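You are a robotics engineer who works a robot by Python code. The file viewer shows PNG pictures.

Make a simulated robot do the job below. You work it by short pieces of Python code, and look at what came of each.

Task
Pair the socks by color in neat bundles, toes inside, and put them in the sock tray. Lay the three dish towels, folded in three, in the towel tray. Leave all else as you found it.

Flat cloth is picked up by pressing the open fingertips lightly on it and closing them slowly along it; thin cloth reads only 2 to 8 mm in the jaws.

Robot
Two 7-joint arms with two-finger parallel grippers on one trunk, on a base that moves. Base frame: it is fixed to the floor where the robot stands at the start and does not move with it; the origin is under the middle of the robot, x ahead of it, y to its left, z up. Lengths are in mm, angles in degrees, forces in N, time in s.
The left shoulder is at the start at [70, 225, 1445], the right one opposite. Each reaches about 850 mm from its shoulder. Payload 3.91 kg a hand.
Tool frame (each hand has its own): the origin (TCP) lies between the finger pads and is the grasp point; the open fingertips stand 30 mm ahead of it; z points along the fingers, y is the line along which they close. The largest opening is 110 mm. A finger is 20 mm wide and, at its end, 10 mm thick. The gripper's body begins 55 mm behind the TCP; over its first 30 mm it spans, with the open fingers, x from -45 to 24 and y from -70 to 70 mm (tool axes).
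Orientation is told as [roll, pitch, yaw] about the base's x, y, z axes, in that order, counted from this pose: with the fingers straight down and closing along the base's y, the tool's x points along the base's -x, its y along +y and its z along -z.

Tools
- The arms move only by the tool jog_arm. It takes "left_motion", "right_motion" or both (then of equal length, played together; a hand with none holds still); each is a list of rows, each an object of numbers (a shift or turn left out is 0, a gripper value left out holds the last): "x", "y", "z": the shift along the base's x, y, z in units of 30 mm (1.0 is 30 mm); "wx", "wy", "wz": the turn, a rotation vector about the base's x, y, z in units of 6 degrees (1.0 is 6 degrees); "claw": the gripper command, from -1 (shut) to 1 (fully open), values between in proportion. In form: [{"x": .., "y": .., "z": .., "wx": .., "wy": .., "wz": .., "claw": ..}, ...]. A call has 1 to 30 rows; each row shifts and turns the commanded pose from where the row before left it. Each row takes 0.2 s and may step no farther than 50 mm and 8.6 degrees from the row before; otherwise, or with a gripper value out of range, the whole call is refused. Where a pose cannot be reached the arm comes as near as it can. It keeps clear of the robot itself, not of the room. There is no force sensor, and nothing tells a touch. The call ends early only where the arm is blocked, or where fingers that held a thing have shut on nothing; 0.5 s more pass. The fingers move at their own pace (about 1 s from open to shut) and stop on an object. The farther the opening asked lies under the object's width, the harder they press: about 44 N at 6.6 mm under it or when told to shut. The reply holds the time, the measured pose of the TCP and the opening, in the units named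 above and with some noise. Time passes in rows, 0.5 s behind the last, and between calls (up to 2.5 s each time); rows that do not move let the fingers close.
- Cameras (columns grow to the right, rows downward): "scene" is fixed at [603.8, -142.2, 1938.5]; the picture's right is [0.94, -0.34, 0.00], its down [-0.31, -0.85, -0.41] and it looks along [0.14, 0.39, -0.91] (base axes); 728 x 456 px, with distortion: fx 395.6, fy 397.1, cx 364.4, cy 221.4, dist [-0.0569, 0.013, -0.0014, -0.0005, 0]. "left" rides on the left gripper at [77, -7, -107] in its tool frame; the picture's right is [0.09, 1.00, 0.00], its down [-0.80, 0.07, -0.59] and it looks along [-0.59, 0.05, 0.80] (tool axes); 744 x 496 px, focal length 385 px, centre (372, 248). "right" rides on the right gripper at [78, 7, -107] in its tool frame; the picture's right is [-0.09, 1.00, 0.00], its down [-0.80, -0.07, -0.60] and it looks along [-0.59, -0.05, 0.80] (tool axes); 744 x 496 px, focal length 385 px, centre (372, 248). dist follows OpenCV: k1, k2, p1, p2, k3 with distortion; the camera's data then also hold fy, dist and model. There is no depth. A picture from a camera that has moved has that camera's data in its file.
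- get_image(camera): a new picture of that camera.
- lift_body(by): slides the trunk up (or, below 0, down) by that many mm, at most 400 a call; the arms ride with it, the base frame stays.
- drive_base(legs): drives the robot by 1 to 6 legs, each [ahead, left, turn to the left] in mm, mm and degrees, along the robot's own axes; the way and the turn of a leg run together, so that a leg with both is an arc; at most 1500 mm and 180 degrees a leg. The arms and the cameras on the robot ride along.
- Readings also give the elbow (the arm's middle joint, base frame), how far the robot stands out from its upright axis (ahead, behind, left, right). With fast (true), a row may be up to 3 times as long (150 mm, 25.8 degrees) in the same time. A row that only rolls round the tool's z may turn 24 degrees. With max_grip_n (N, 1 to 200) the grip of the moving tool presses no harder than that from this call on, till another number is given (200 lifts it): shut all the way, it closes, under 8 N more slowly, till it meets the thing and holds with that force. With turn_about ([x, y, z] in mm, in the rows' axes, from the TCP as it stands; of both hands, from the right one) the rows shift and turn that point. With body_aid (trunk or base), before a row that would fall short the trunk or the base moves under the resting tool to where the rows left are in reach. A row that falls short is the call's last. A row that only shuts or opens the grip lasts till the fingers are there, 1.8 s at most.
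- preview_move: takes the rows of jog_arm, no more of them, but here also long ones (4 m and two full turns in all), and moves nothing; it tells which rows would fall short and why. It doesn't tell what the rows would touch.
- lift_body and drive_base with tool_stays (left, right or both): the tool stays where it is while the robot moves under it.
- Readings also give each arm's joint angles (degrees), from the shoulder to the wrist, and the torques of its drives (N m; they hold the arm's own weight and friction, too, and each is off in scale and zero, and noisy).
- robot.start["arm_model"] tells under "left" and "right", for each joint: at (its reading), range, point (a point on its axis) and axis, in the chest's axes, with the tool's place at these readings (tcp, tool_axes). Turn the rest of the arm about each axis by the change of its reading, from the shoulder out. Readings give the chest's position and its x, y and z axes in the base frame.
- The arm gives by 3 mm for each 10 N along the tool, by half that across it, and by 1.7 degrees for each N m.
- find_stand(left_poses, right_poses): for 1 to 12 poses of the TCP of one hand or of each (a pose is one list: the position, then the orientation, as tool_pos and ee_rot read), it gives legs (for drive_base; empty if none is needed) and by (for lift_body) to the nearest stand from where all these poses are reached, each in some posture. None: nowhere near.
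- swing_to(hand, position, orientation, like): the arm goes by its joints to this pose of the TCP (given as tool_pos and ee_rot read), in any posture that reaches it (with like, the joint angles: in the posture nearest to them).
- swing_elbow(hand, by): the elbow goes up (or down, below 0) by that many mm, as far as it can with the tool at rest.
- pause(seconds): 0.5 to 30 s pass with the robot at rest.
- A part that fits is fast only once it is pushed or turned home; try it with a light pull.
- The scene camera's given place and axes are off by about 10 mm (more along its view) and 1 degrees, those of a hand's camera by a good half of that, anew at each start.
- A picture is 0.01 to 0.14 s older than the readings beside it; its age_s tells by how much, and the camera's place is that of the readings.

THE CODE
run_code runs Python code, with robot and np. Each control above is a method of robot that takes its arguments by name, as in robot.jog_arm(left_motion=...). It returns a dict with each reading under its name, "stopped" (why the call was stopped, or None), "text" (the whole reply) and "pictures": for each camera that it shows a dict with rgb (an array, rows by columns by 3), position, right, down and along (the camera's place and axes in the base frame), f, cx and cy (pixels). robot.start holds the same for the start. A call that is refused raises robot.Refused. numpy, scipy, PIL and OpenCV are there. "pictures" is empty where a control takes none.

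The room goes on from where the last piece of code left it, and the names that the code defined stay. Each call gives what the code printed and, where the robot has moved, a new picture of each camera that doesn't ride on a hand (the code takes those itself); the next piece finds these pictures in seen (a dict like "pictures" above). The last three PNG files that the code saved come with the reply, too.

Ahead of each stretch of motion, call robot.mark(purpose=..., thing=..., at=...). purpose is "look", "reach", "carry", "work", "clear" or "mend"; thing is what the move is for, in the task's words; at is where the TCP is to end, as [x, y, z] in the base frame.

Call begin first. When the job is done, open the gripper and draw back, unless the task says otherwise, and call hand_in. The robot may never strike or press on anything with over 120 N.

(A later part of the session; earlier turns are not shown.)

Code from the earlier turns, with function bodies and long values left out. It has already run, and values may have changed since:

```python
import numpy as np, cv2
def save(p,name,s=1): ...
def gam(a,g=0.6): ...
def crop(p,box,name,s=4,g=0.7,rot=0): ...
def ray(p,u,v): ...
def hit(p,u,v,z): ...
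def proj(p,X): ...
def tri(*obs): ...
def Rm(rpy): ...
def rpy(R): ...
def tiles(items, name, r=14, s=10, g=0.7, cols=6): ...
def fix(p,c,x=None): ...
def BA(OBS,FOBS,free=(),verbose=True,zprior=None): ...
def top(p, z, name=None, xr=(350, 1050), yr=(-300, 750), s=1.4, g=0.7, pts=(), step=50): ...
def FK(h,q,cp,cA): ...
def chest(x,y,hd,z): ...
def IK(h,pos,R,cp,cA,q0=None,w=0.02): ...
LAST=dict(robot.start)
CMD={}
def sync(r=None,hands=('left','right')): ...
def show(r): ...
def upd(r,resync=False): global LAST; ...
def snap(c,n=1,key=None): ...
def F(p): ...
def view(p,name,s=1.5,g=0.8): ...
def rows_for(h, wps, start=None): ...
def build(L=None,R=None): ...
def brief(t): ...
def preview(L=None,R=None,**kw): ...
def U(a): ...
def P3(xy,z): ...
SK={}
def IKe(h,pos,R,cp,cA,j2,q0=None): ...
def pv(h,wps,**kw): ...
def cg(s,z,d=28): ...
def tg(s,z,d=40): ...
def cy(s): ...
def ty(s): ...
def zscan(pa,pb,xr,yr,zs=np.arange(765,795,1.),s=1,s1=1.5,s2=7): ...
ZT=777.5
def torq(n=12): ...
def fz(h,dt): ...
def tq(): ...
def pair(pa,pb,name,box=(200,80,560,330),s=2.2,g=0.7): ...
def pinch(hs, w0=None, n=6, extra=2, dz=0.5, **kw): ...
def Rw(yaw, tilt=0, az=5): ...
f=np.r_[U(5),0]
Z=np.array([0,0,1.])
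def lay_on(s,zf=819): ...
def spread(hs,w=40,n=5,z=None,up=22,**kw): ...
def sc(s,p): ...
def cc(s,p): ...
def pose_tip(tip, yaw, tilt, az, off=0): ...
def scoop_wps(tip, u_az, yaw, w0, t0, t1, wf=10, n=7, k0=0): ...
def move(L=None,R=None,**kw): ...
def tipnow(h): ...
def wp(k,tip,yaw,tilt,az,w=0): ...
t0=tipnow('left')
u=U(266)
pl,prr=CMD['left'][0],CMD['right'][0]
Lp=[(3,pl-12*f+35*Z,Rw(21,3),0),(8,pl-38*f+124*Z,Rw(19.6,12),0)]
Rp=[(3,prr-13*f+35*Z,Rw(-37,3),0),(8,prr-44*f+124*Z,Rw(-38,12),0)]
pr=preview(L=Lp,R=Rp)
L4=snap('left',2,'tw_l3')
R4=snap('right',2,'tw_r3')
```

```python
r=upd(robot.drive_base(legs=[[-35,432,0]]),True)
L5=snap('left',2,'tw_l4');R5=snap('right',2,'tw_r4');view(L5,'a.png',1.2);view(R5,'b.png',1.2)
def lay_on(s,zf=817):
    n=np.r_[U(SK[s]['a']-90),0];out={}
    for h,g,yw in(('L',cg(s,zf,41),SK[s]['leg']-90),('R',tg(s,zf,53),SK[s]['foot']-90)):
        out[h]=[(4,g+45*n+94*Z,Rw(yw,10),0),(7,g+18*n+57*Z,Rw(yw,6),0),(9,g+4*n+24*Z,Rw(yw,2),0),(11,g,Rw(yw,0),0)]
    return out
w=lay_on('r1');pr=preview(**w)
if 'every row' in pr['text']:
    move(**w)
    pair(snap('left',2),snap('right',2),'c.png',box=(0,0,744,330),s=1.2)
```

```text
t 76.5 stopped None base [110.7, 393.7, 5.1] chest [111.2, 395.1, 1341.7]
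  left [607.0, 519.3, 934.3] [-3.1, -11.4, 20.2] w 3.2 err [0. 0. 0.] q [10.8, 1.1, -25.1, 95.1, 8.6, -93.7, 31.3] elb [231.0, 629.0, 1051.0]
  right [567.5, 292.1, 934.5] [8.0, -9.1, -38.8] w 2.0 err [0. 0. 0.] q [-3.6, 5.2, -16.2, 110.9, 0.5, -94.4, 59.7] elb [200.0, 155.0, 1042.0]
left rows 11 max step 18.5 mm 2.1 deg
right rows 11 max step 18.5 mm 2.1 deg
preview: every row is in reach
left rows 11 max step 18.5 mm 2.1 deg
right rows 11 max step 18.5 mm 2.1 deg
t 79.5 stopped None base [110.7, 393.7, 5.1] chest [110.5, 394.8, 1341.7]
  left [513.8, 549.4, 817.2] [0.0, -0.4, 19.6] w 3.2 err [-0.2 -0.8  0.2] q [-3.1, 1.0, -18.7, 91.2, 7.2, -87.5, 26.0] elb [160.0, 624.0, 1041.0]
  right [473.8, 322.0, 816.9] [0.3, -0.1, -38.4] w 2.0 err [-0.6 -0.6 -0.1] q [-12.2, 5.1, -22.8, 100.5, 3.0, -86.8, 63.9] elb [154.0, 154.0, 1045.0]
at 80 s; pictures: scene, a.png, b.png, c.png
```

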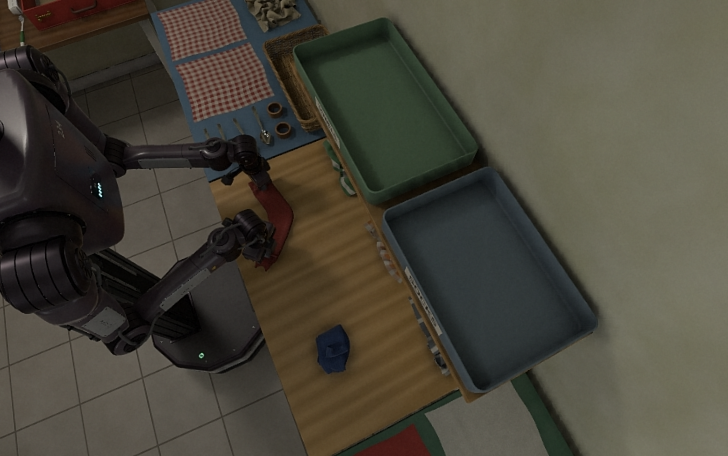

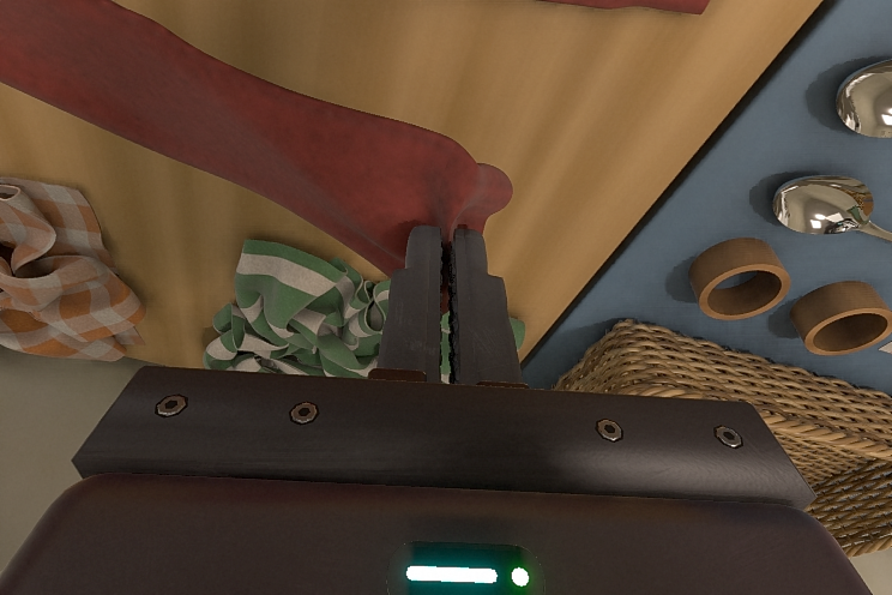

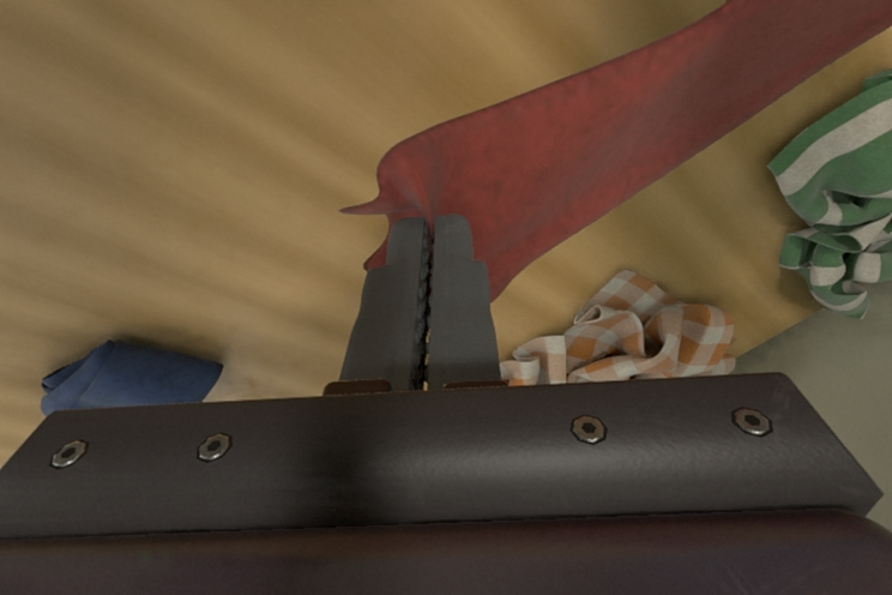

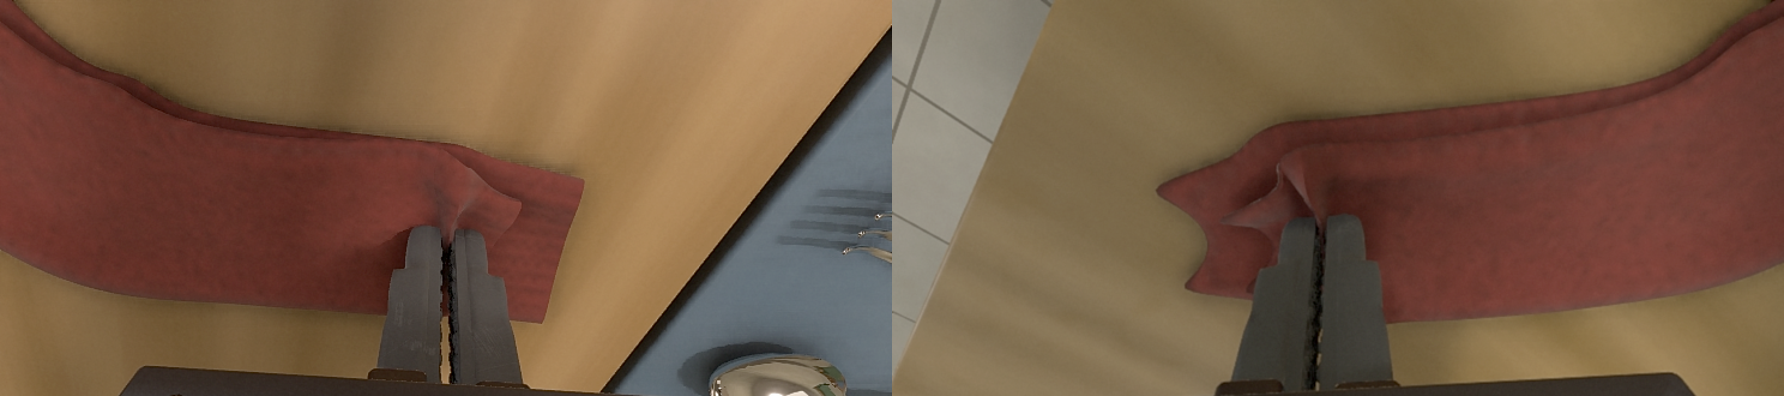

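```python
da=SK['r1']['a']-SK['b1']['a']
def M(x,y,z):
    d=np.array([x,y])-SK['b1']['t'];c,s_=np.cos(np.radians(da)),np.sin(np.radians(da))
    return P3(SK['r1']['t']+[c*d[0]-s_*d[1],s_*d[0]+c*d[1]],z)
la=SK['r1']['leg'];fa=SK['r1']['foot'];ul=np.r_[U(la),0]
pl=CMD['left'][0].copy();t0=tipnow('right')
Lp=[(1,pl-1.5*Z,None,14),(2,pl-1.5*Z+4*ul,None,24),(4,pl-1.5*Z+15*ul,None,40),(5,pl-1*Z+22*ul,None,40),(7,pl+40*Z+40*ul,None,36),(11,M(565,265,872),Rw(19,5),32)]
Rp=[(6,None,None,0),wp(8,P3(t0[:2]+6*U(fa),ZT+36),-37,0,258),wp(10,P3(t0[:2]+30*U(fa+2),ZT+62),-32,0,258),wp(12,M(547,-63,ZT+73),-24,2,258),wp(14,M(571,-20,ZT+62),-17,8,258),wp(16,M(584,9,ZT+39),-12,14,258),wp(18,M(587,18,ZT+16),-12,17,258)]
pr=preview(L=Lp,R=Rp)
if 'every row' in pr['text']:
    robot.mark(purpose='work',thing='fold the toes of the red socks in',at=list(M(587,25,822)))
    move(L=Lp,R=Rp)
    view(snap('right',2),'a.png',1.4);S=snap('scene',3);top(F(S),790,'b.png',xr=(390,630),yr=(250,630),s=3.5,step=20)
```

```text
left rows 18 max step 33.5 mm 1.7 deg
right rows 18 max step 28.0 mm 4.6 deg
preview: right hand would fall short: row 17, 18 (row 17: the arm would meet the robot's body; short by 14.0 mm and 2.0 degrees; the last pose is in reach with the trunk moved by -200.0 mm; with body_aid the robot looks for a place from which the rows are in reach)
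at 80 s; pictures: scene
```

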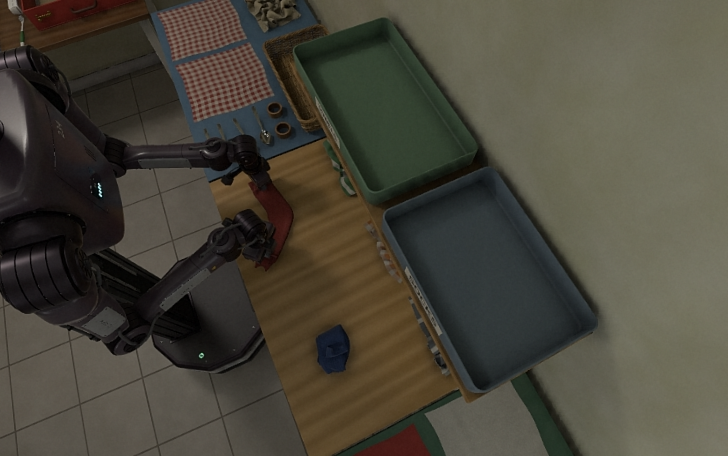

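```python
for tl,az in((15,290),(10,280),(6,290),(6,340)):
    Rp=[(6,None,None,0),wp(8,P3(t0[:2]+6*U(fa),ZT+36),-37,0,az),wp(10,P3(t0[:2]+30*U(fa+2),ZT+62),-32,0,az),wp(12,M(547,-63,ZT+73),-24,tl*.1,az),wp(14,M(571,-20,ZT+62),-17,tl*.5,az),wp(16,M(584,9,ZT+39),-12,tl*.85,az),wp(18,M(587,18,ZT+17),-12,tl,az)]
    pr=preview(L=Lp,R=Rp)
    if 'every row' in pr['text']:
        print(tl,az)
        robot.mark(purpose='work',thing='fold the toes of the red socks in',at=list(M(587,25,822)))
        move(L=Lp,R=Rp)
        view(snap('right',2),'a.png',1.4);S=snap('scene',3);top(F(S),790,'b.png',xr=(390,630),yr=(250,630),s=3.5,step=20);break
```

```text
left rows 18 max step 33.5 mm 1.7 deg
right rows 18 max step 27.5 mm 4.7 deg
preview: every row is in reach
15 290
left rows 18 max step 33.5 mm 1.7 deg
right rows 18 max step 27.5 mm 4.7 deg
t 84.3 stopped None base [110.7, 393.7, 5.1] chest [111.1, 396.1, 1341.7]
  left [510.7, 696.9, 871.9] [-1.3, -4.9, 19.2] w 33.1 err [ 0.1 -0.7 -0.1] q [-7.2, -1.6, 7.0, 103.9, 0.3, -91.3, 6.6] elb [139.0, 618.0, 1042.0]
  right [539.2, 458.1, 824.1] [-12.8, -7.9, -11.1] w 2.0 err [ 0.1 -0.8  0.6] q [19.1, -3.4, -50.4, 69.3, -1.1, -92.5, 66.7] elb [304.0, 219.0, 1064.0]
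at 84 s; pictures: scene, a.png, b.png
```

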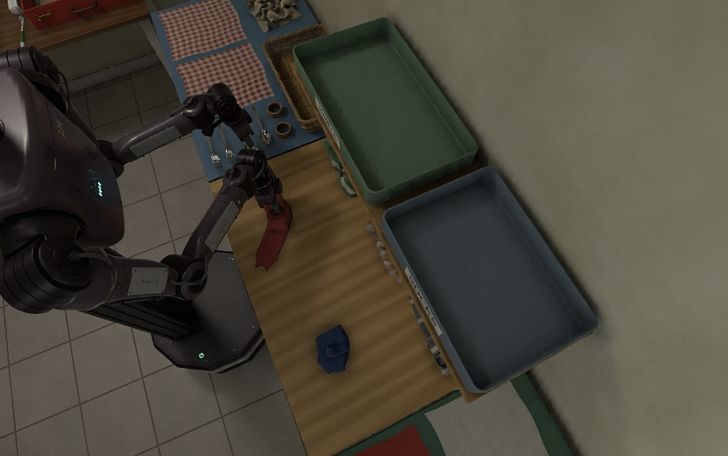

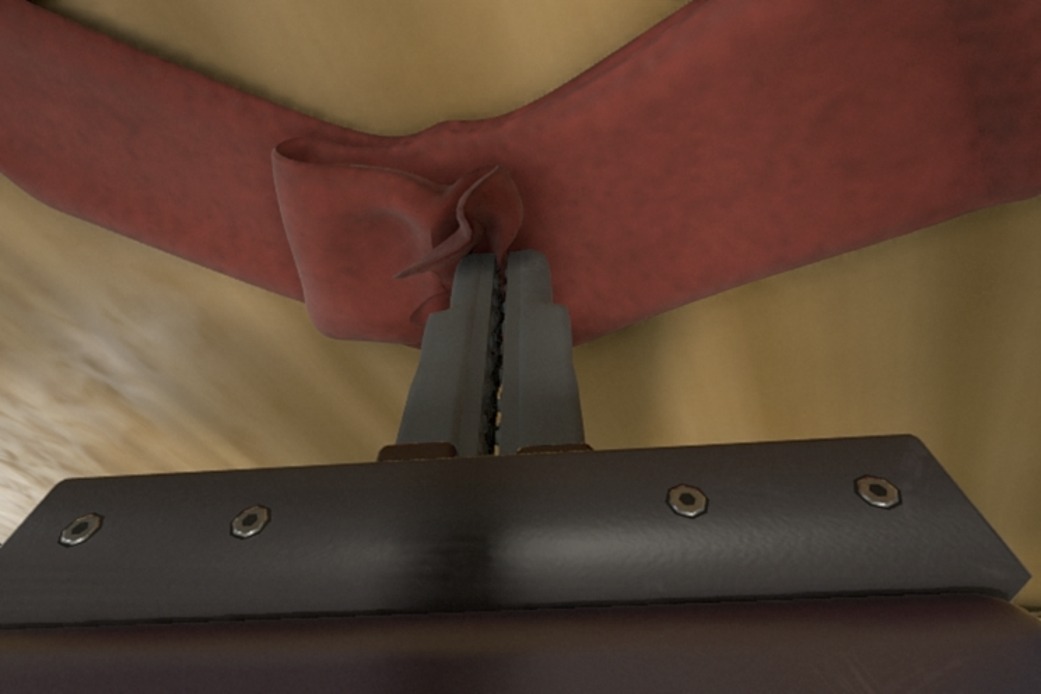

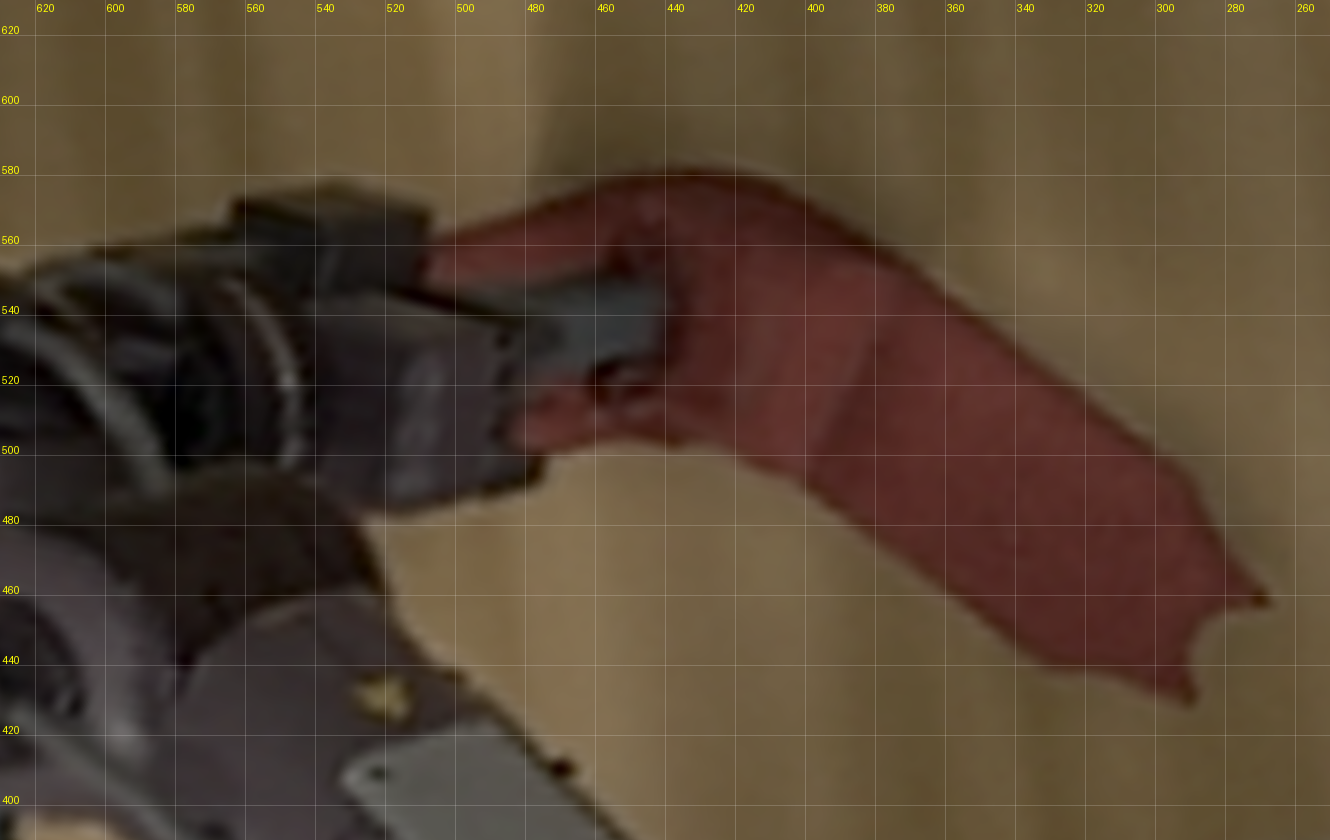

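```python
t0=tipnow('right');u=U(78)
Rp=[wp(2,P3(t0[:2]+3*u,ZT+20),-12,9,300,24),wp(4,P3(t0[:2]+28*u,ZT+20),-12,3,330,28),wp(6,P3(t0[:2]+28*u,ZT+55),-14,0,256,34),wp(9,M(552,-40,ZT+62),-28,0,50,34),(13,tg('r1',832,39),ty('r1'),34),(15,tg('r1',816,39),None,34),(17,tg('r1',810,39),None,34)]
pr=preview(R=Rp)
if 'every row' in pr['text']:
    robot.mark(purpose='reach',thing='toe of the lower red sock',at=list(tg('r1',810,39)))
    move(R=Rp)
    pinch({'right':14*U(fa)},n=5)
    if LAST['stopped']: sync(hands=['right'])
    view(snap('right',2),'a.png',1.4);S=snap('scene',3);top(F(S),790,'b.png',xr=(390,630),yr=(250,630),s=3.5,step=20)
```

```text
right rows 17 max step 39.7 mm 5.4 deg
preview: right hand would fall short: row 8, 9, 10 (row 8: joint 5, 7 at its end (1 is at the shoulder); short by 5.0 mm and 1.0 degrees; another posture of the arm reaches the last pose; with body_aid the robot looks for a place from which the rows are in reach)
at 84 s; pictures: scene
```

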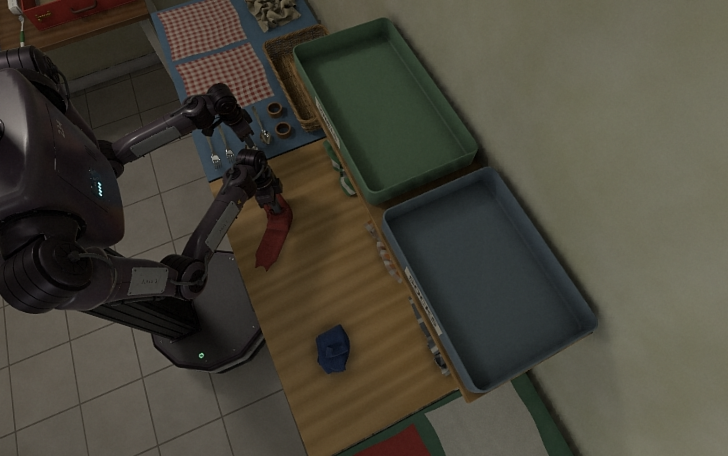

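```python
for tl,az,b in((12,320,26),(12,345,26),(10,10,24),(14,295,16)):
    Rp=[wp(2,P3(t0[:2]+3*u,ZT+20.5),-12,tl,(az+290)/2 if az>100 else 330,24),wp(4,P3(t0[:2]+b*u,ZT+21),-12,tl,az,28),wp(6,P3(t0[:2]+b*u,ZT+55),-14,tl,az,34),wp(9,M(552,-40,ZT+62),-28,tl*.6,az,34),(13,tg('r1',832,39),ty('r1'),34),(15,tg('r1',816,39),None,34),(17,tg('r1',810,39),None,34)]
    pr=preview(R=Rp)
    if 'every row' in pr['text']:
        robot.mark(purpose='reach',thing='toe of the lower red sock',at=list(tg('r1',810,39)))
        move(R=Rp)
        if not LAST['stopped']:
            pinch({'right':14*U(fa)},n=5)
            if LAST['stopped']: sync(hands=['right'])
        view(snap('right',2),'a.png',1.4);S=snap('scene',3);top(F(S),790,'b.png',xr=(390,630),yr=(250,630),s=3.5,step=20);break
```

```text
right rows 17 max step 39.2 mm 5.9 deg
preview: every row is in reach
right rows 17 max step 39.2 mm 5.9 deg
t 88.1 stopped None base [110.6, 393.7, 5.1] chest [109.9, 395.3, 1341.8]
  left [510.7, 697.0, 872.4] [-1.3, -4.9, 19.2] w 33.1 err [ 0.1 -0.6  0.4] q [-7.1, -1.5, 7.0, 103.7, 0.3, -91.3, 6.5] elb [140.0, 618.0, 1042.0]
  right [465.9, 310.1, 811.8] [0.2, -0.2, -38.3] w 33.6 err [ 0.1 -1.5  1.8] q [-14.4, 5.5, -21.9, 101.4, 6.2, -85.7, 59.7] elb [143.0, 150.0, 1047.0]
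t 90.1 stopped None base [110.6, 393.7, 5.1] chest [109.7, 395.1, 1341.7]
  left [510.8, 696.9, 872.4] [-1.3, -4.9, 19.2] w 33.1 err [ 0.2 -0.7  0.4] q [-7.0, -1.5, 7.0, 103.7, 0.3, -91.3, 6.5] elb [140.0, 618.0, 1042.0]
  right [474.1, 320.2, 811.9] [0.0, -0.1, -38.2] w 4.1 err [-0.3 -2.4  1.4] q [-12.0, 4.9, -23.2, 99.4, 6.7, -86.3, 60.4] elb [155.0, 155.0, 1045.0]
at 90 s; pictures: scene, a.png, b.png
```

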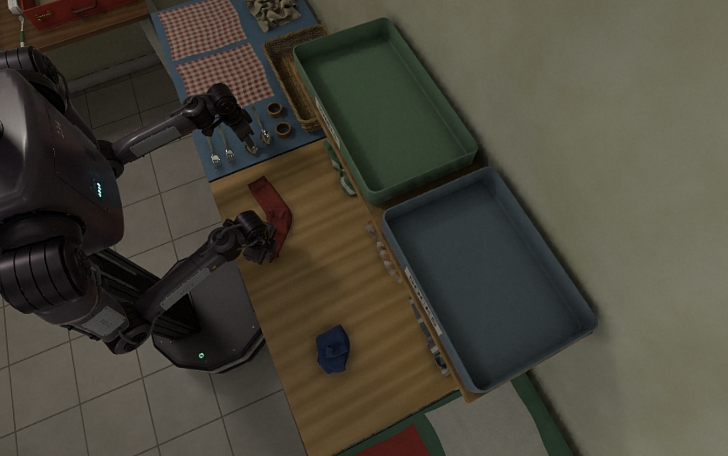

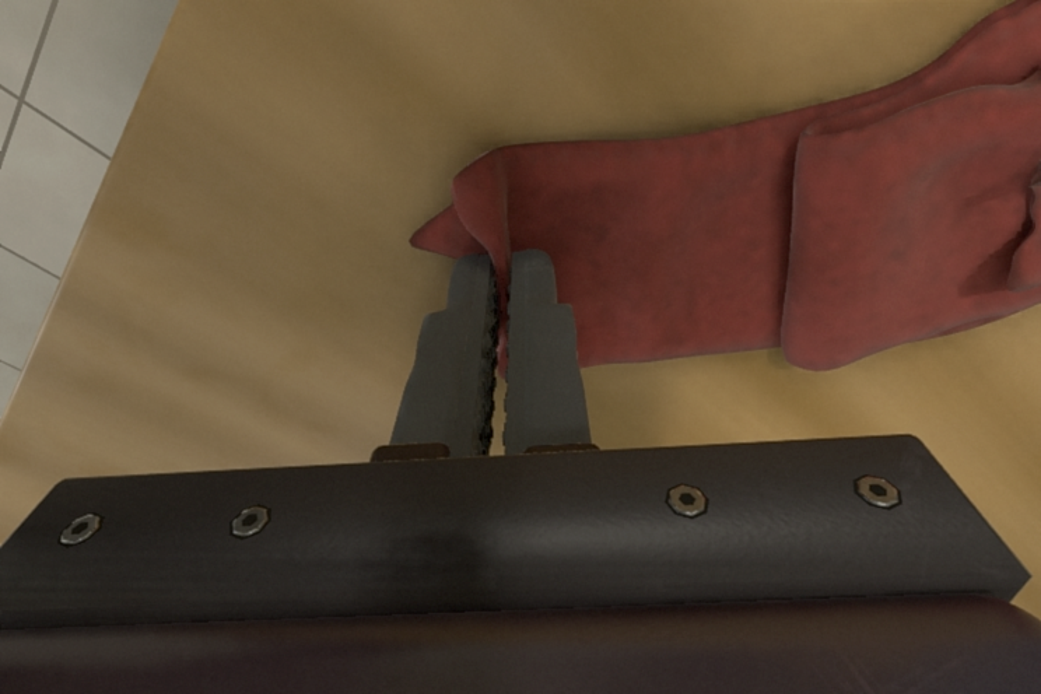

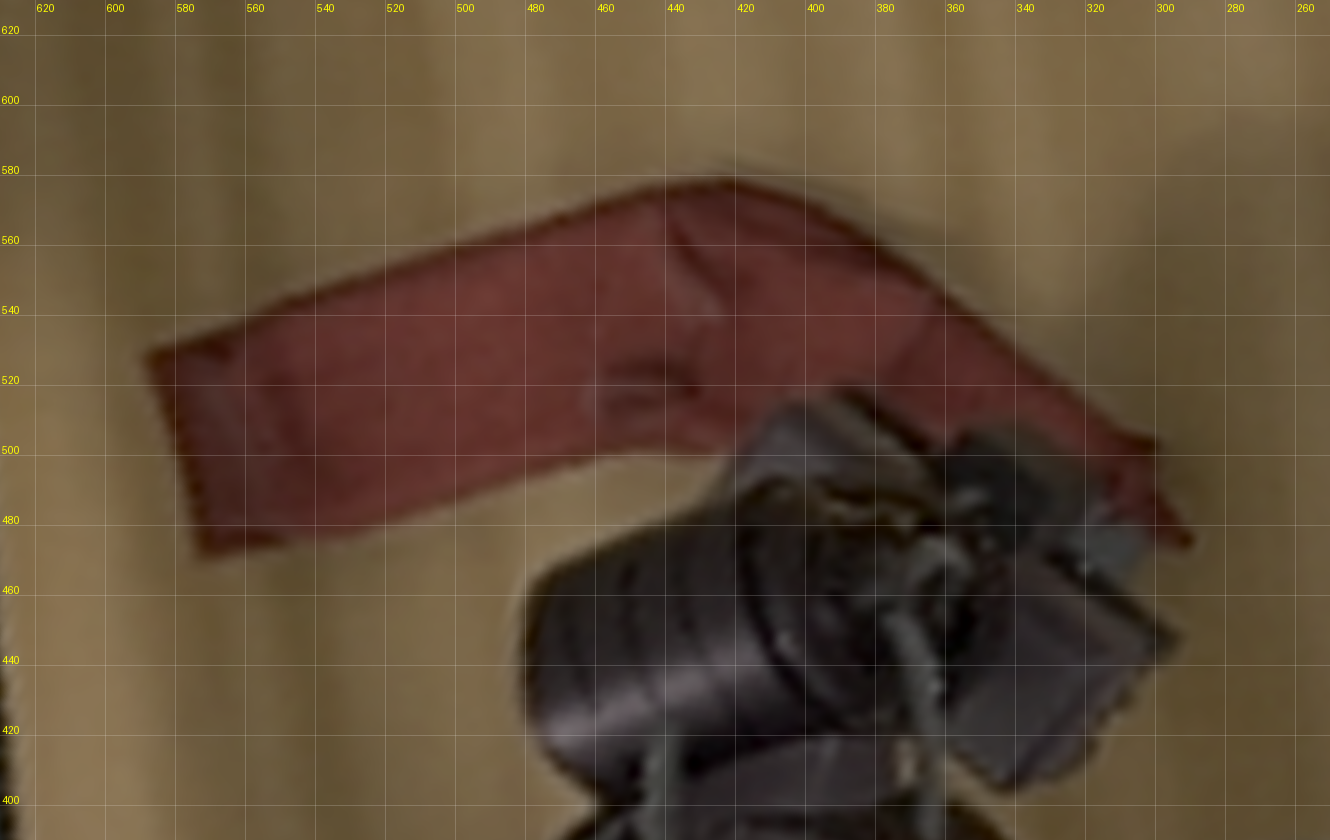

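```python
t0=tipnow('right')
robot.mark(purpose='work',thing='fold the toes of the red socks in',at=[536,445,830])
for tl,az in((16,280),(14,300)):
    Rp=[wp(2,P3(t0[:2]+6*U(fa),ZT+32),-37,0,az),wp(4,P3(t0[:2]+30*U(fa+2),ZT+60),-31,1,az),wp(6,(514,378,ZT+70),-23,tl*.4,az),wp(8,(533,420,ZT+53),-15,tl*.8,az),wp(10,(538,438,ZT+25),-13,tl,az)]
    pr=preview(R=Rp)
    if 'every row' in pr['text']:
        move(R=Rp);print(tl,az)
        view(snap('right',2),'a.png',1.4);break
```

```text
right rows 10 max step 27.0 mm 5.7 deg
preview: every row is in reach
right rows 10 max step 27.0 mm 5.7 deg
t 92.6 stopped None base [110.6, 393.7, 5.1] chest [111.2, 396.3, 1341.7]
  left [510.9, 697.7, 872.1] [-1.3, -4.9, 19.2] w 33.1 err [0.3 0.1 0.1] q [-7.2, -1.6, 7.0, 103.9, 0.3, -91.3, 6.5] elb [139.0, 618.0, 1042.0]
  right [536.7, 445.2, 832.0] [-15.0, -6.0, -12.0] w 4.1 err [ 0.1 -0.9  0.7] q [18.6, -3.0, -49.0, 70.9, 1.1, -96.4, 63.7] elb [301.0, 217.0, 1062.9]
16 280
at 93 s; pictures: scene, a.png
```

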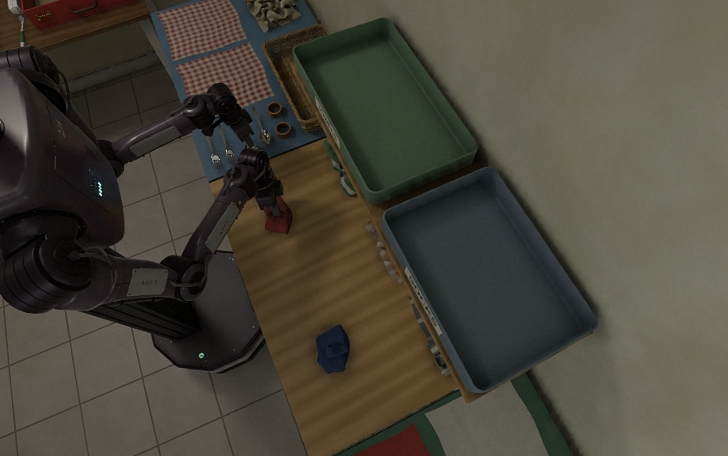

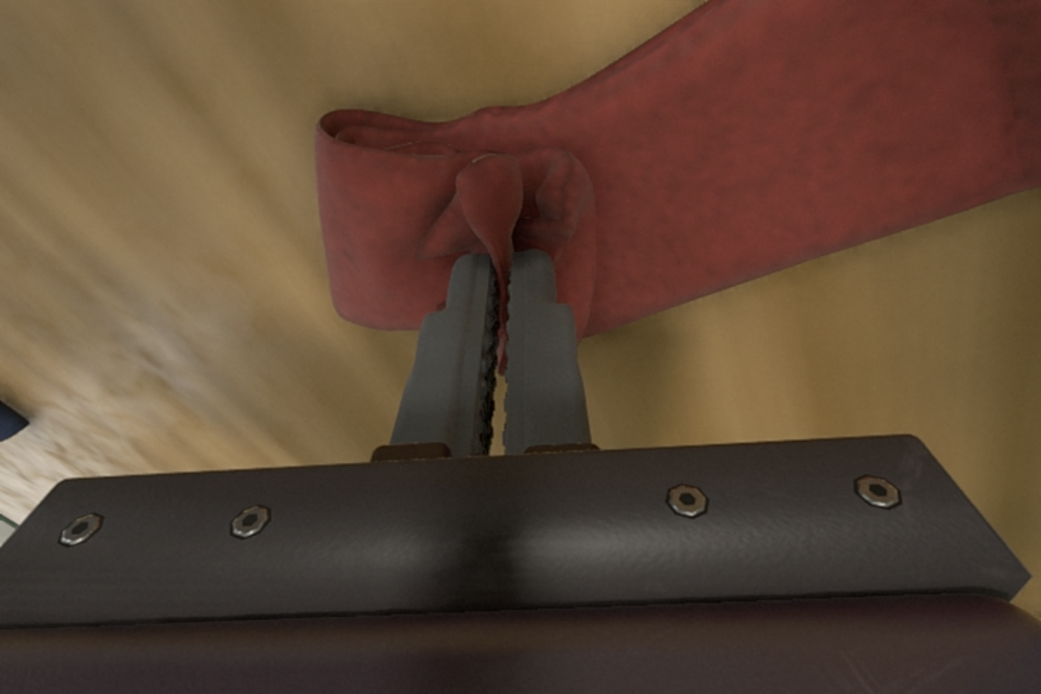

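```python
t0=tipnow('right');u=U(78)
robot.mark(purpose='clear',thing='toe of the lower red sock',at=[530,200,880])
Rp=[wp(2,P3(t0[:2]+3*u,ZT+27),-12,12,305,22),wp(5,P3(t0[:2]+36*u,ZT+25),-12,12,320,26),wp(7,P3(t0[:2]+36*u,ZT+62),-14,12,320,34),wp(10,(535,365,ZT+75),-20,8,330,36),wp(15,(530,195,ZT+75),-25,5,0,36)]
Lp=[(9,None,None,None),(15,cg('r1',845,40),cy('r1'),32)]
pr=preview(L=Lp,R=Rp)
if 'every row' in pr['text']:
    move(L=Lp,R=Rp)
    La=snap('left',2);view(La,'a.png',1.4);S=snap('scene',3);top(F(S),795,'b.png',xr=(420,630),yr=(320,630),s=3.5,step=20)
```

```text
left rows 15 max step 34.3 mm 1.2 deg
right rows 15 max step 45.6 mm 3.6 deg
preview: every row is in reach
left rows 15 max step 34.3 mm 1.2 deg
right rows 15 max step 45.6 mm 3.6 deg
t 96.7 stopped None base [110.6, 393.7, 5.1] chest [110.5, 394.6, 1341.8]
  left [514.4, 550.9, 845.0] [0.2, -0.1, 19.6] w 33.1 err [ 0.7 -0.3  0. ] q [-3.0, 1.6, -19.0, 95.7, 7.9, -92.2, 25.7] elb [160.0, 627.0, 1041.0]
  right [527.5, 193.8, 881.9] [2.3, -4.4, -25.1] w 36.8 err [ 0.1 -1.2 -0.5] q [-12.7, -1.8, 5.0, 110.3, -11.1, -92.5, 35.9] elb [150.0, 180.0, 1045.0]
at 97 s; pictures: scene, a.png, b.png
```

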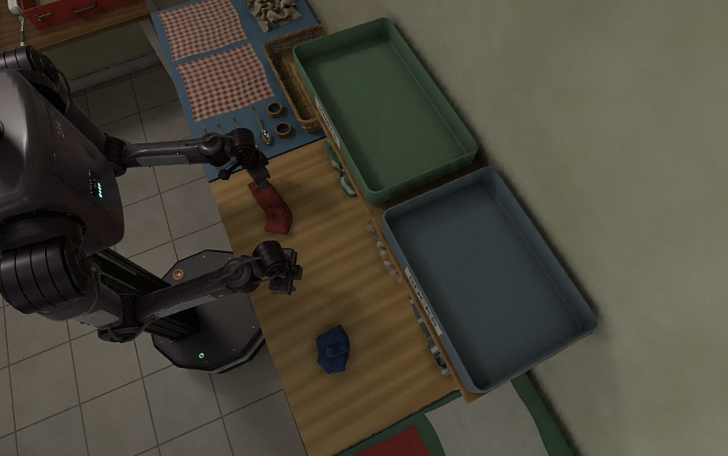

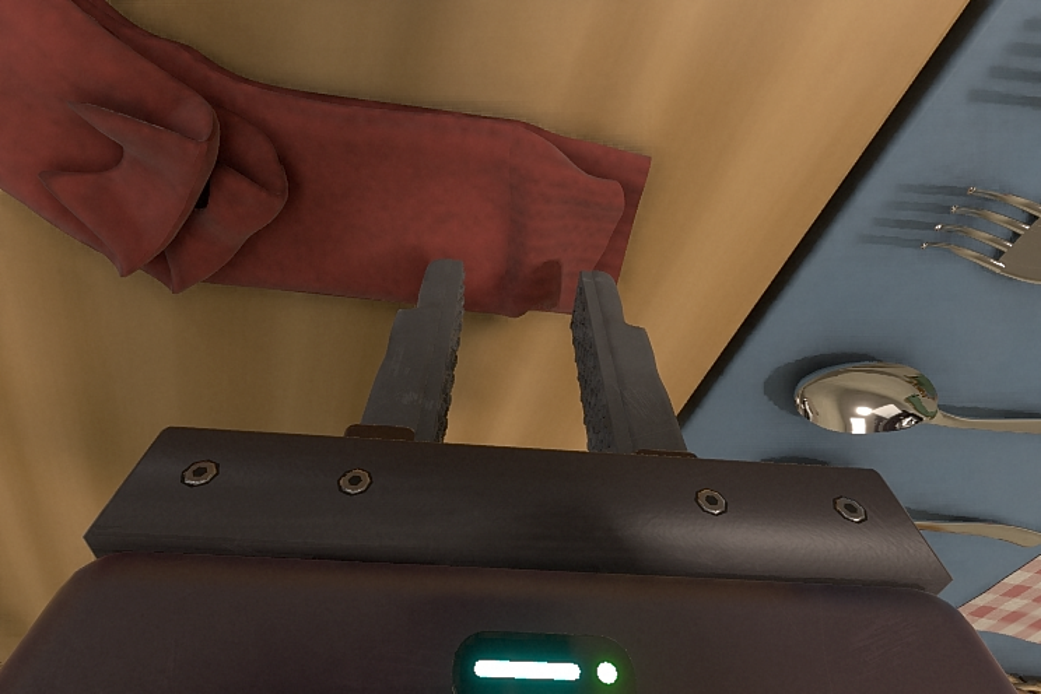

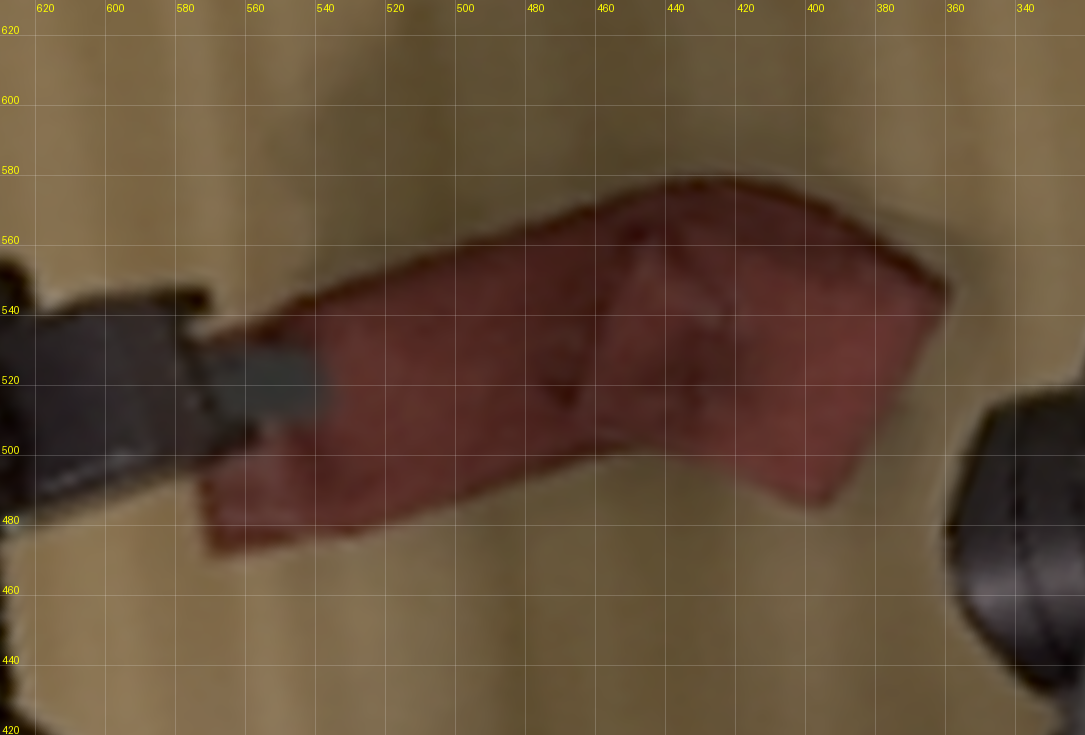

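```python
for n,(u,v,z) in dict(lowa=(651,157,782),top1=(623,195,788),top2=(590,275,787),pleat=(520,317,795)).items(): q=hit(F(La),u/1.4,v/1.4,z);print(n,cc('r1',q),q.round())
g=cg('r1',814.5,35)+np.r_[1*U(la-90),0]
robot.mark(purpose='reach',thing='cuff of the upper red sock',at=list(g))
move(L=[(2,g+10*Z,None,33),(4,g,None,33)])
pinch({'left':-13*U(la)},n=5)
if LAST['stopped']: sync(hands=['left'])
view(snap('left',2),'b.png',1.0)
if 1.5<LAST['left_width']<9:
    t0=tipnow('left')
    robot.mark(purpose='work',thing='fold the cuff of the red socks over the toes',at=[533,408,840])
    for tl in(17,12):
        Lp=[wp(2,P3(t0[:2]-7*U(la),ZT+38),17,0,87),wp(4,P3(t0[:2]-33*U(106),ZT+67),11,tl*.15,87),wp(6,(535,470,ZT+76),4,tl*.45,87),wp(8,(536,432,ZT+59),-3,tl*.85,87),wp(10,(533,415,ZT+33),-6,tl,87)]
        pr=preview(L=Lp)
        if 'every row' in pr['text']:
            move(L=Lp);La=snap('left',2);view(La,'a.png',1.4);break
```

```text
lowa (np.float64(1.4), np.float64(-33.7)) [469. 576. 782.]
top1 (np.float64(9.1), np.float64(-22.8)) [482. 573. 788.]
top2 (np.float64(14.6), np.float64(7.2)) [512. 578. 787.]
pleat (np.float64(38.1), np.float64(21.9)) [534. 560. 795.]
left rows 4 max step 11.0 mm 0.0 deg
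t 98.0 stopped None base [110.6, 393.7, 5.1] chest [110.4, 394.5, 1341.8]
  left [513.1, 555.9, 815.1] [0.1, -0.2, 19.6] w 33.1 err [ 0.1 -0.3  0.6] q [-3.3, 0.9, -17.7, 91.0, 7.4, -87.4, 24.7] elb [159.0, 624.0, 1041.0]
  right [527.3, 193.9, 882.2] [2.3, -4.4, -25.1] w 36.8 err [-0.1 -1.1 -0.2] q [-12.7, -1.8, 5.0, 110.4, -11.1, -92.5, 35.9] elb [150.0, 180.0, 1045.0]
t 100.0 stopped None base [110.6, 393.7, 5.1] chest [110.4, 394.5, 1341.8]
  left [518.1, 543.5, 815.6] [0.2, 0.1, 19.6] w 4.1 err [ 0.8 -0.5  0.6] q [-1.8, 0.4, -19.4, 89.5, 8.1, -87.7, 25.9] elb [167.0, 621.0, 1042.0]
  right [527.4, 193.9, 882.2] [2.3, -4.4, -25.1] w 36.8 err [ 0.  -1.1 -0.2] q [-12.7, -1.8, 5.0, 110.4, -11.1, -92.5, 35.9] elb [150.0, 180.0, 1045.0]
left rows 10 max step 24.1 mm 5.3 deg
preview: every row is in reach
left rows 10 max step 24.1 mm 5.3 deg
t 102.9 stopped None base [110.6, 393.7, 5.1] chest [111.1, 393.6, 1341.8]
  left [533.2, 405.3, 839.5] [16.8, 1.0, -5.9] w 4.1 err [ 0.7 -0.9  0.3] q [19.3, -3.8, -52.5, 71.2, 4.0, -97.6, 35.0] elb [270.0, 599.0, 1065.0]
  right [527.5, 193.4, 882.0] [2.3, -4.4, -25.1] w 36.8 err [ 0.1 -1.6 -0.4] q [-12.8, -1.8, 5.0, 110.5, -11.1, -92.5, 35.9] elb [150.0, 180.0, 1045.0]
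at 103 s; pictures: scene, b.png, a.png
```

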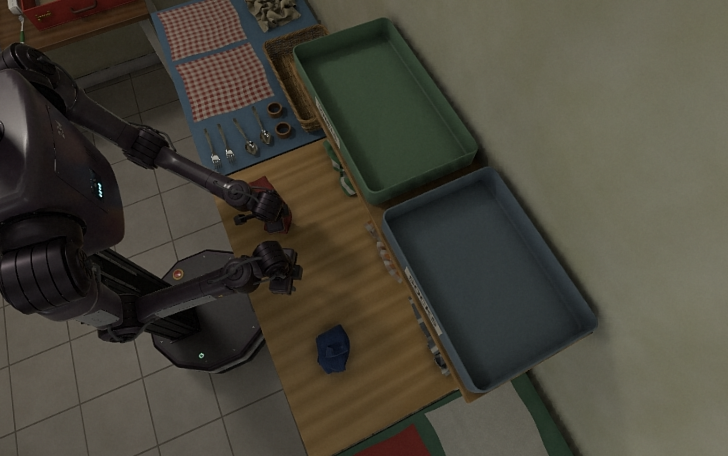

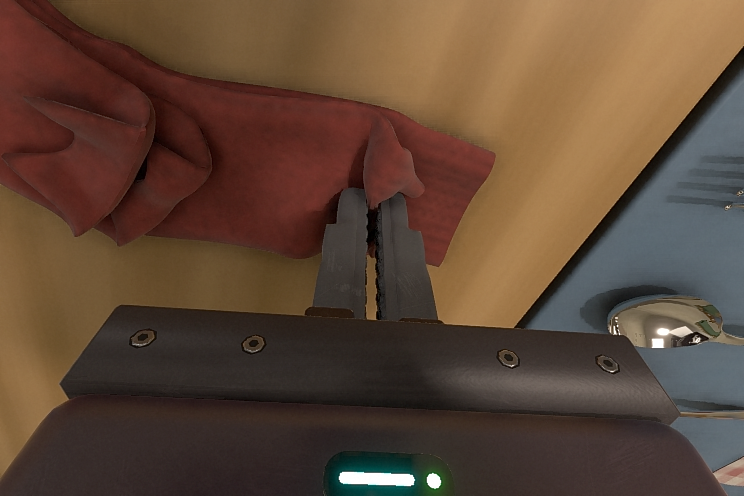

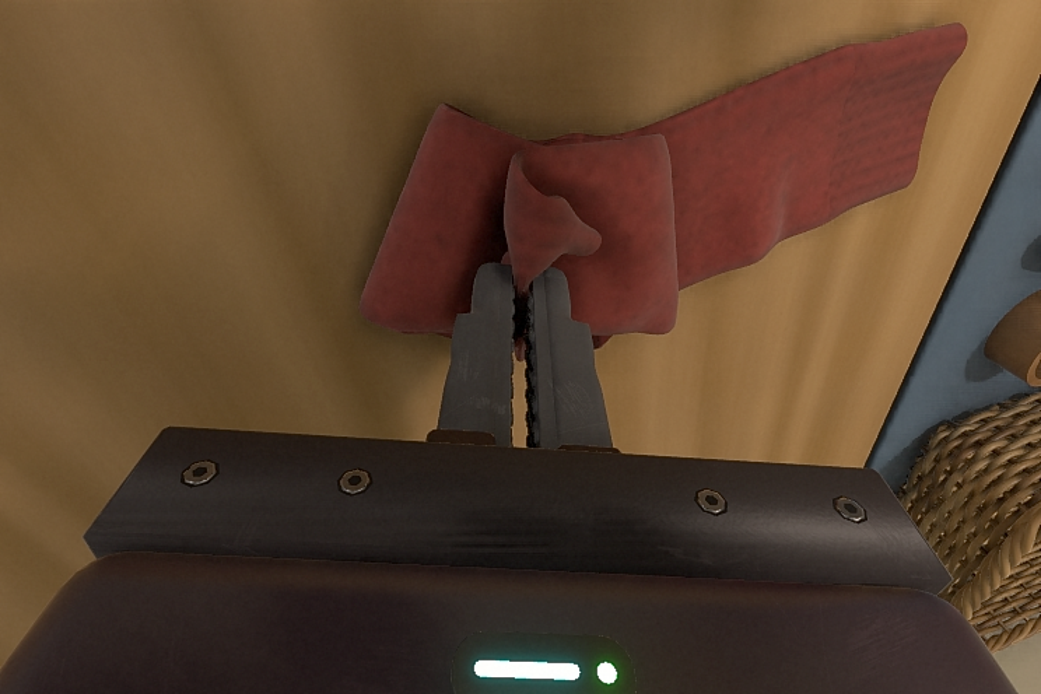

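```python
t0=tipnow('left');u=U(264)
robot.mark(purpose='clear',thing='cuff of the upper red sock',at=list(cg('r1',842,36)))
Lp=[wp(2,P3(t0[:2]+3*u,ZT+31),-6,9,87,22),wp(5,P3(t0[:2]+42*u,ZT+27),-6,-2,87,26),wp(7,P3(t0[:2]+44*u,ZT+68),-2,0,87,32),wp(10,(528,465,ZT+76),10,0,85,32),wp(14,cg('r1',ZT+35,36),19.6,0,85,32)]
pr=preview(L=Lp)
if 'every row' in pr['text']:
    move(L=Lp)
    La=snap('left',2);view(La,'a.png',1.4);S=snap('scene',3);top(F(S),800,'b.png',xr=(420,630),yr=(320,630),s=3.5,step=20)
```

```text
left rows 14 max step 39.4 mm 4.5 deg
preview: every row is in reach
left rows 14 max step 39.4 mm 4.5 deg
t 109.7 stopped None base [110.6, 393.7, 5.1] chest [111.4, 395.1, 1342.5]
  left [512.8, 554.7, 842.6] [-0.2, 0.1, 19.4] w 31.9 err [ 0.4 -0.2  0.1] q [57.1, 32.3, -90.2, 87.7, -69.3, -26.5, 154.7] elb [365.0, 788.0, 1199.0]
  right [527.5, 194.4, 882.4] [2.3, -4.5, -25.1] w 36.8 err [ 0.1 -0.6  0. ] q [-12.8, -1.8, 5.0, 110.4, -11.1, -92.4, 35.9] elb [149.0, 180.0, 1046.0]
at 110 s; pictures: scene, a.png, b.png
```

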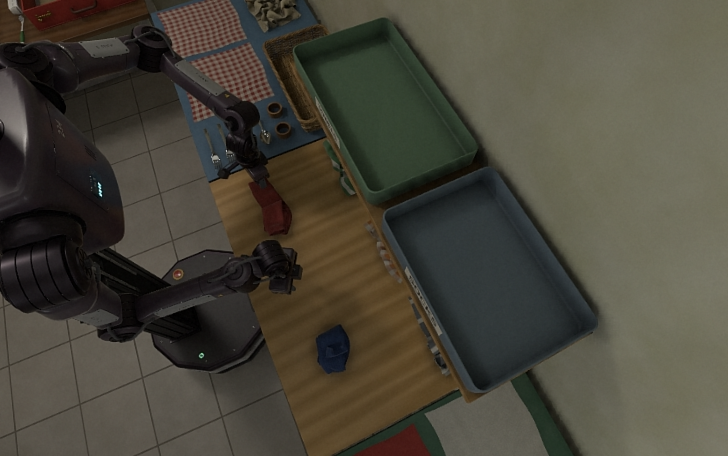

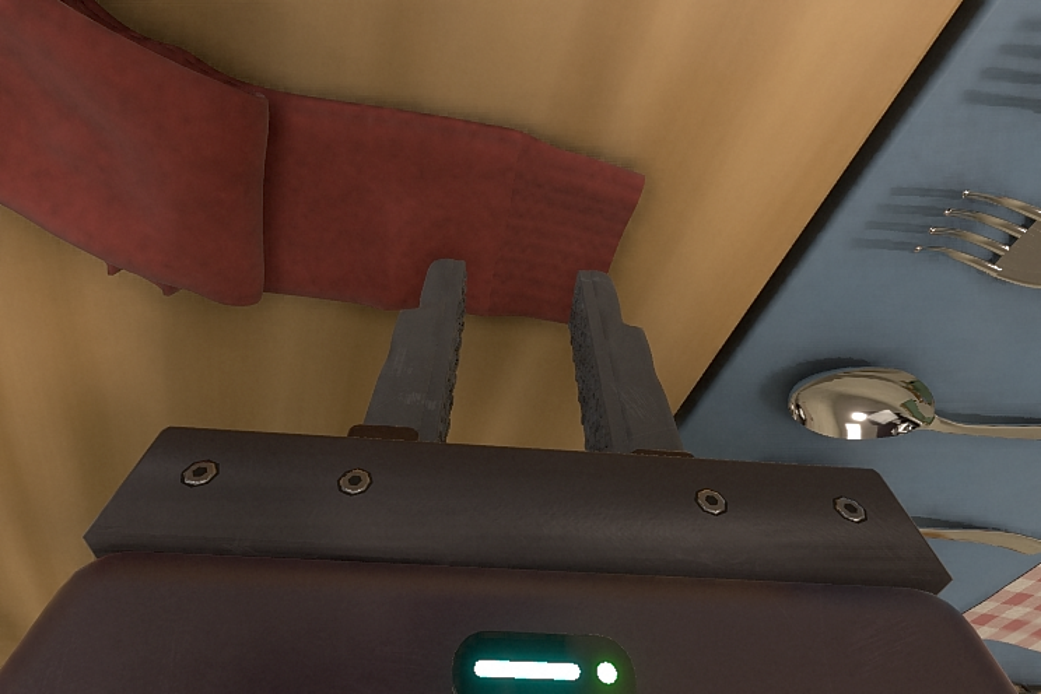

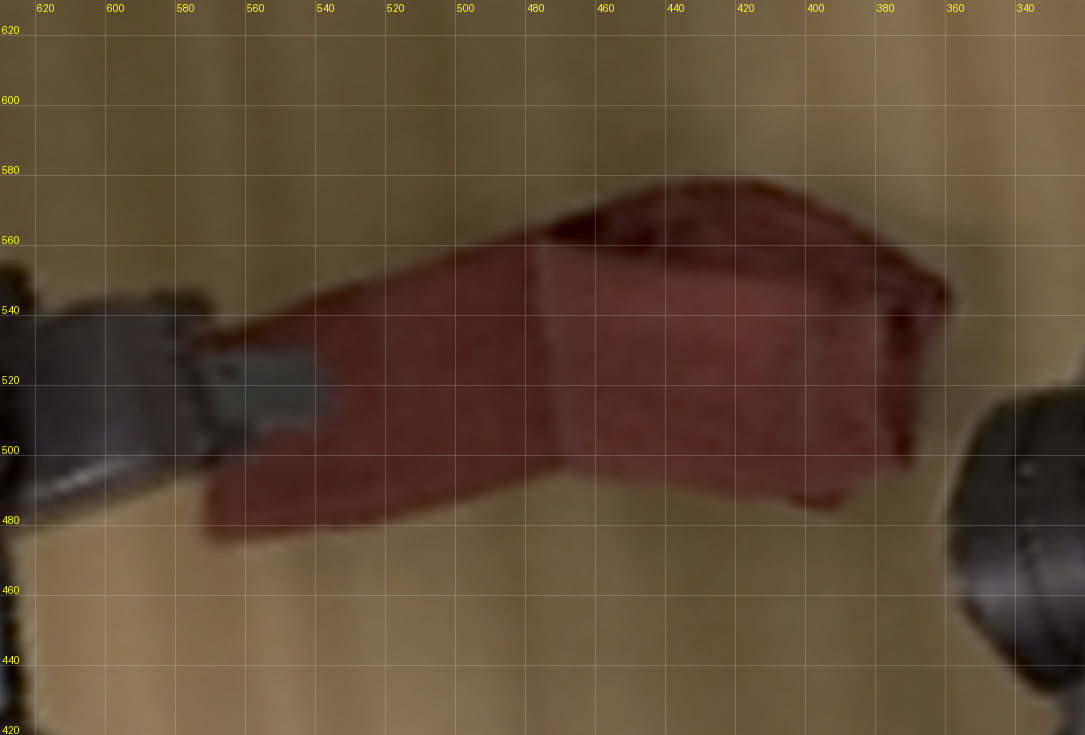

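```python
for n,(u,v,z) in dict(lowa=(645,175,782),low2=(612,265,782),toe1=(112,272,805),toe2=(168,293,795)).items(): q=hit(F(La),u/1.4,v/1.4,z);print(n,cc('r1',q),q.round())
g=cg('r1',810,30)
t0=P3(g[:2]-13*U(la),ZT+3)
def cuff2(tl): return [wp(2,P3(t0[:2]-7*U(la),ZT+35),17,0,87),wp(4,P3(t0[:2]-35*U(108),ZT+66),13,tl*.15,87),wp(6,(538,477,ZT+77),8,tl*.45,87),wp(8,(543,442,ZT+62),4,tl*.85,87),wp(10,(544,426,ZT+38),2,tl,87)]
pr=preview(L=[(2,g,None,32)]+[(k+2,p,R,w) for k,p,R,w in cuff2(17)])
print([l for l in LAST['text'].split('\n') if 'allow' in l])
```

```text
lowa (np.float64(-1.0), np.float64(-29.0)) [473. 580. 782.]
low2 (np.float64(3.4), np.float64(3.6)) [505. 587. 782.]
toe1 (np.float64(162.5), np.float64(8.3)) [563. 439. 805.]
toe2 (np.float64(154.4), np.float64(21.0)) [572. 450. 795.]
left rows 12 max step 24.0 mm 4.3 deg
preview: every row is in reach
["left joints allow a turn about the tool's z of: [350.0, -20.0]"]
at 110 s; pictures: scene
```

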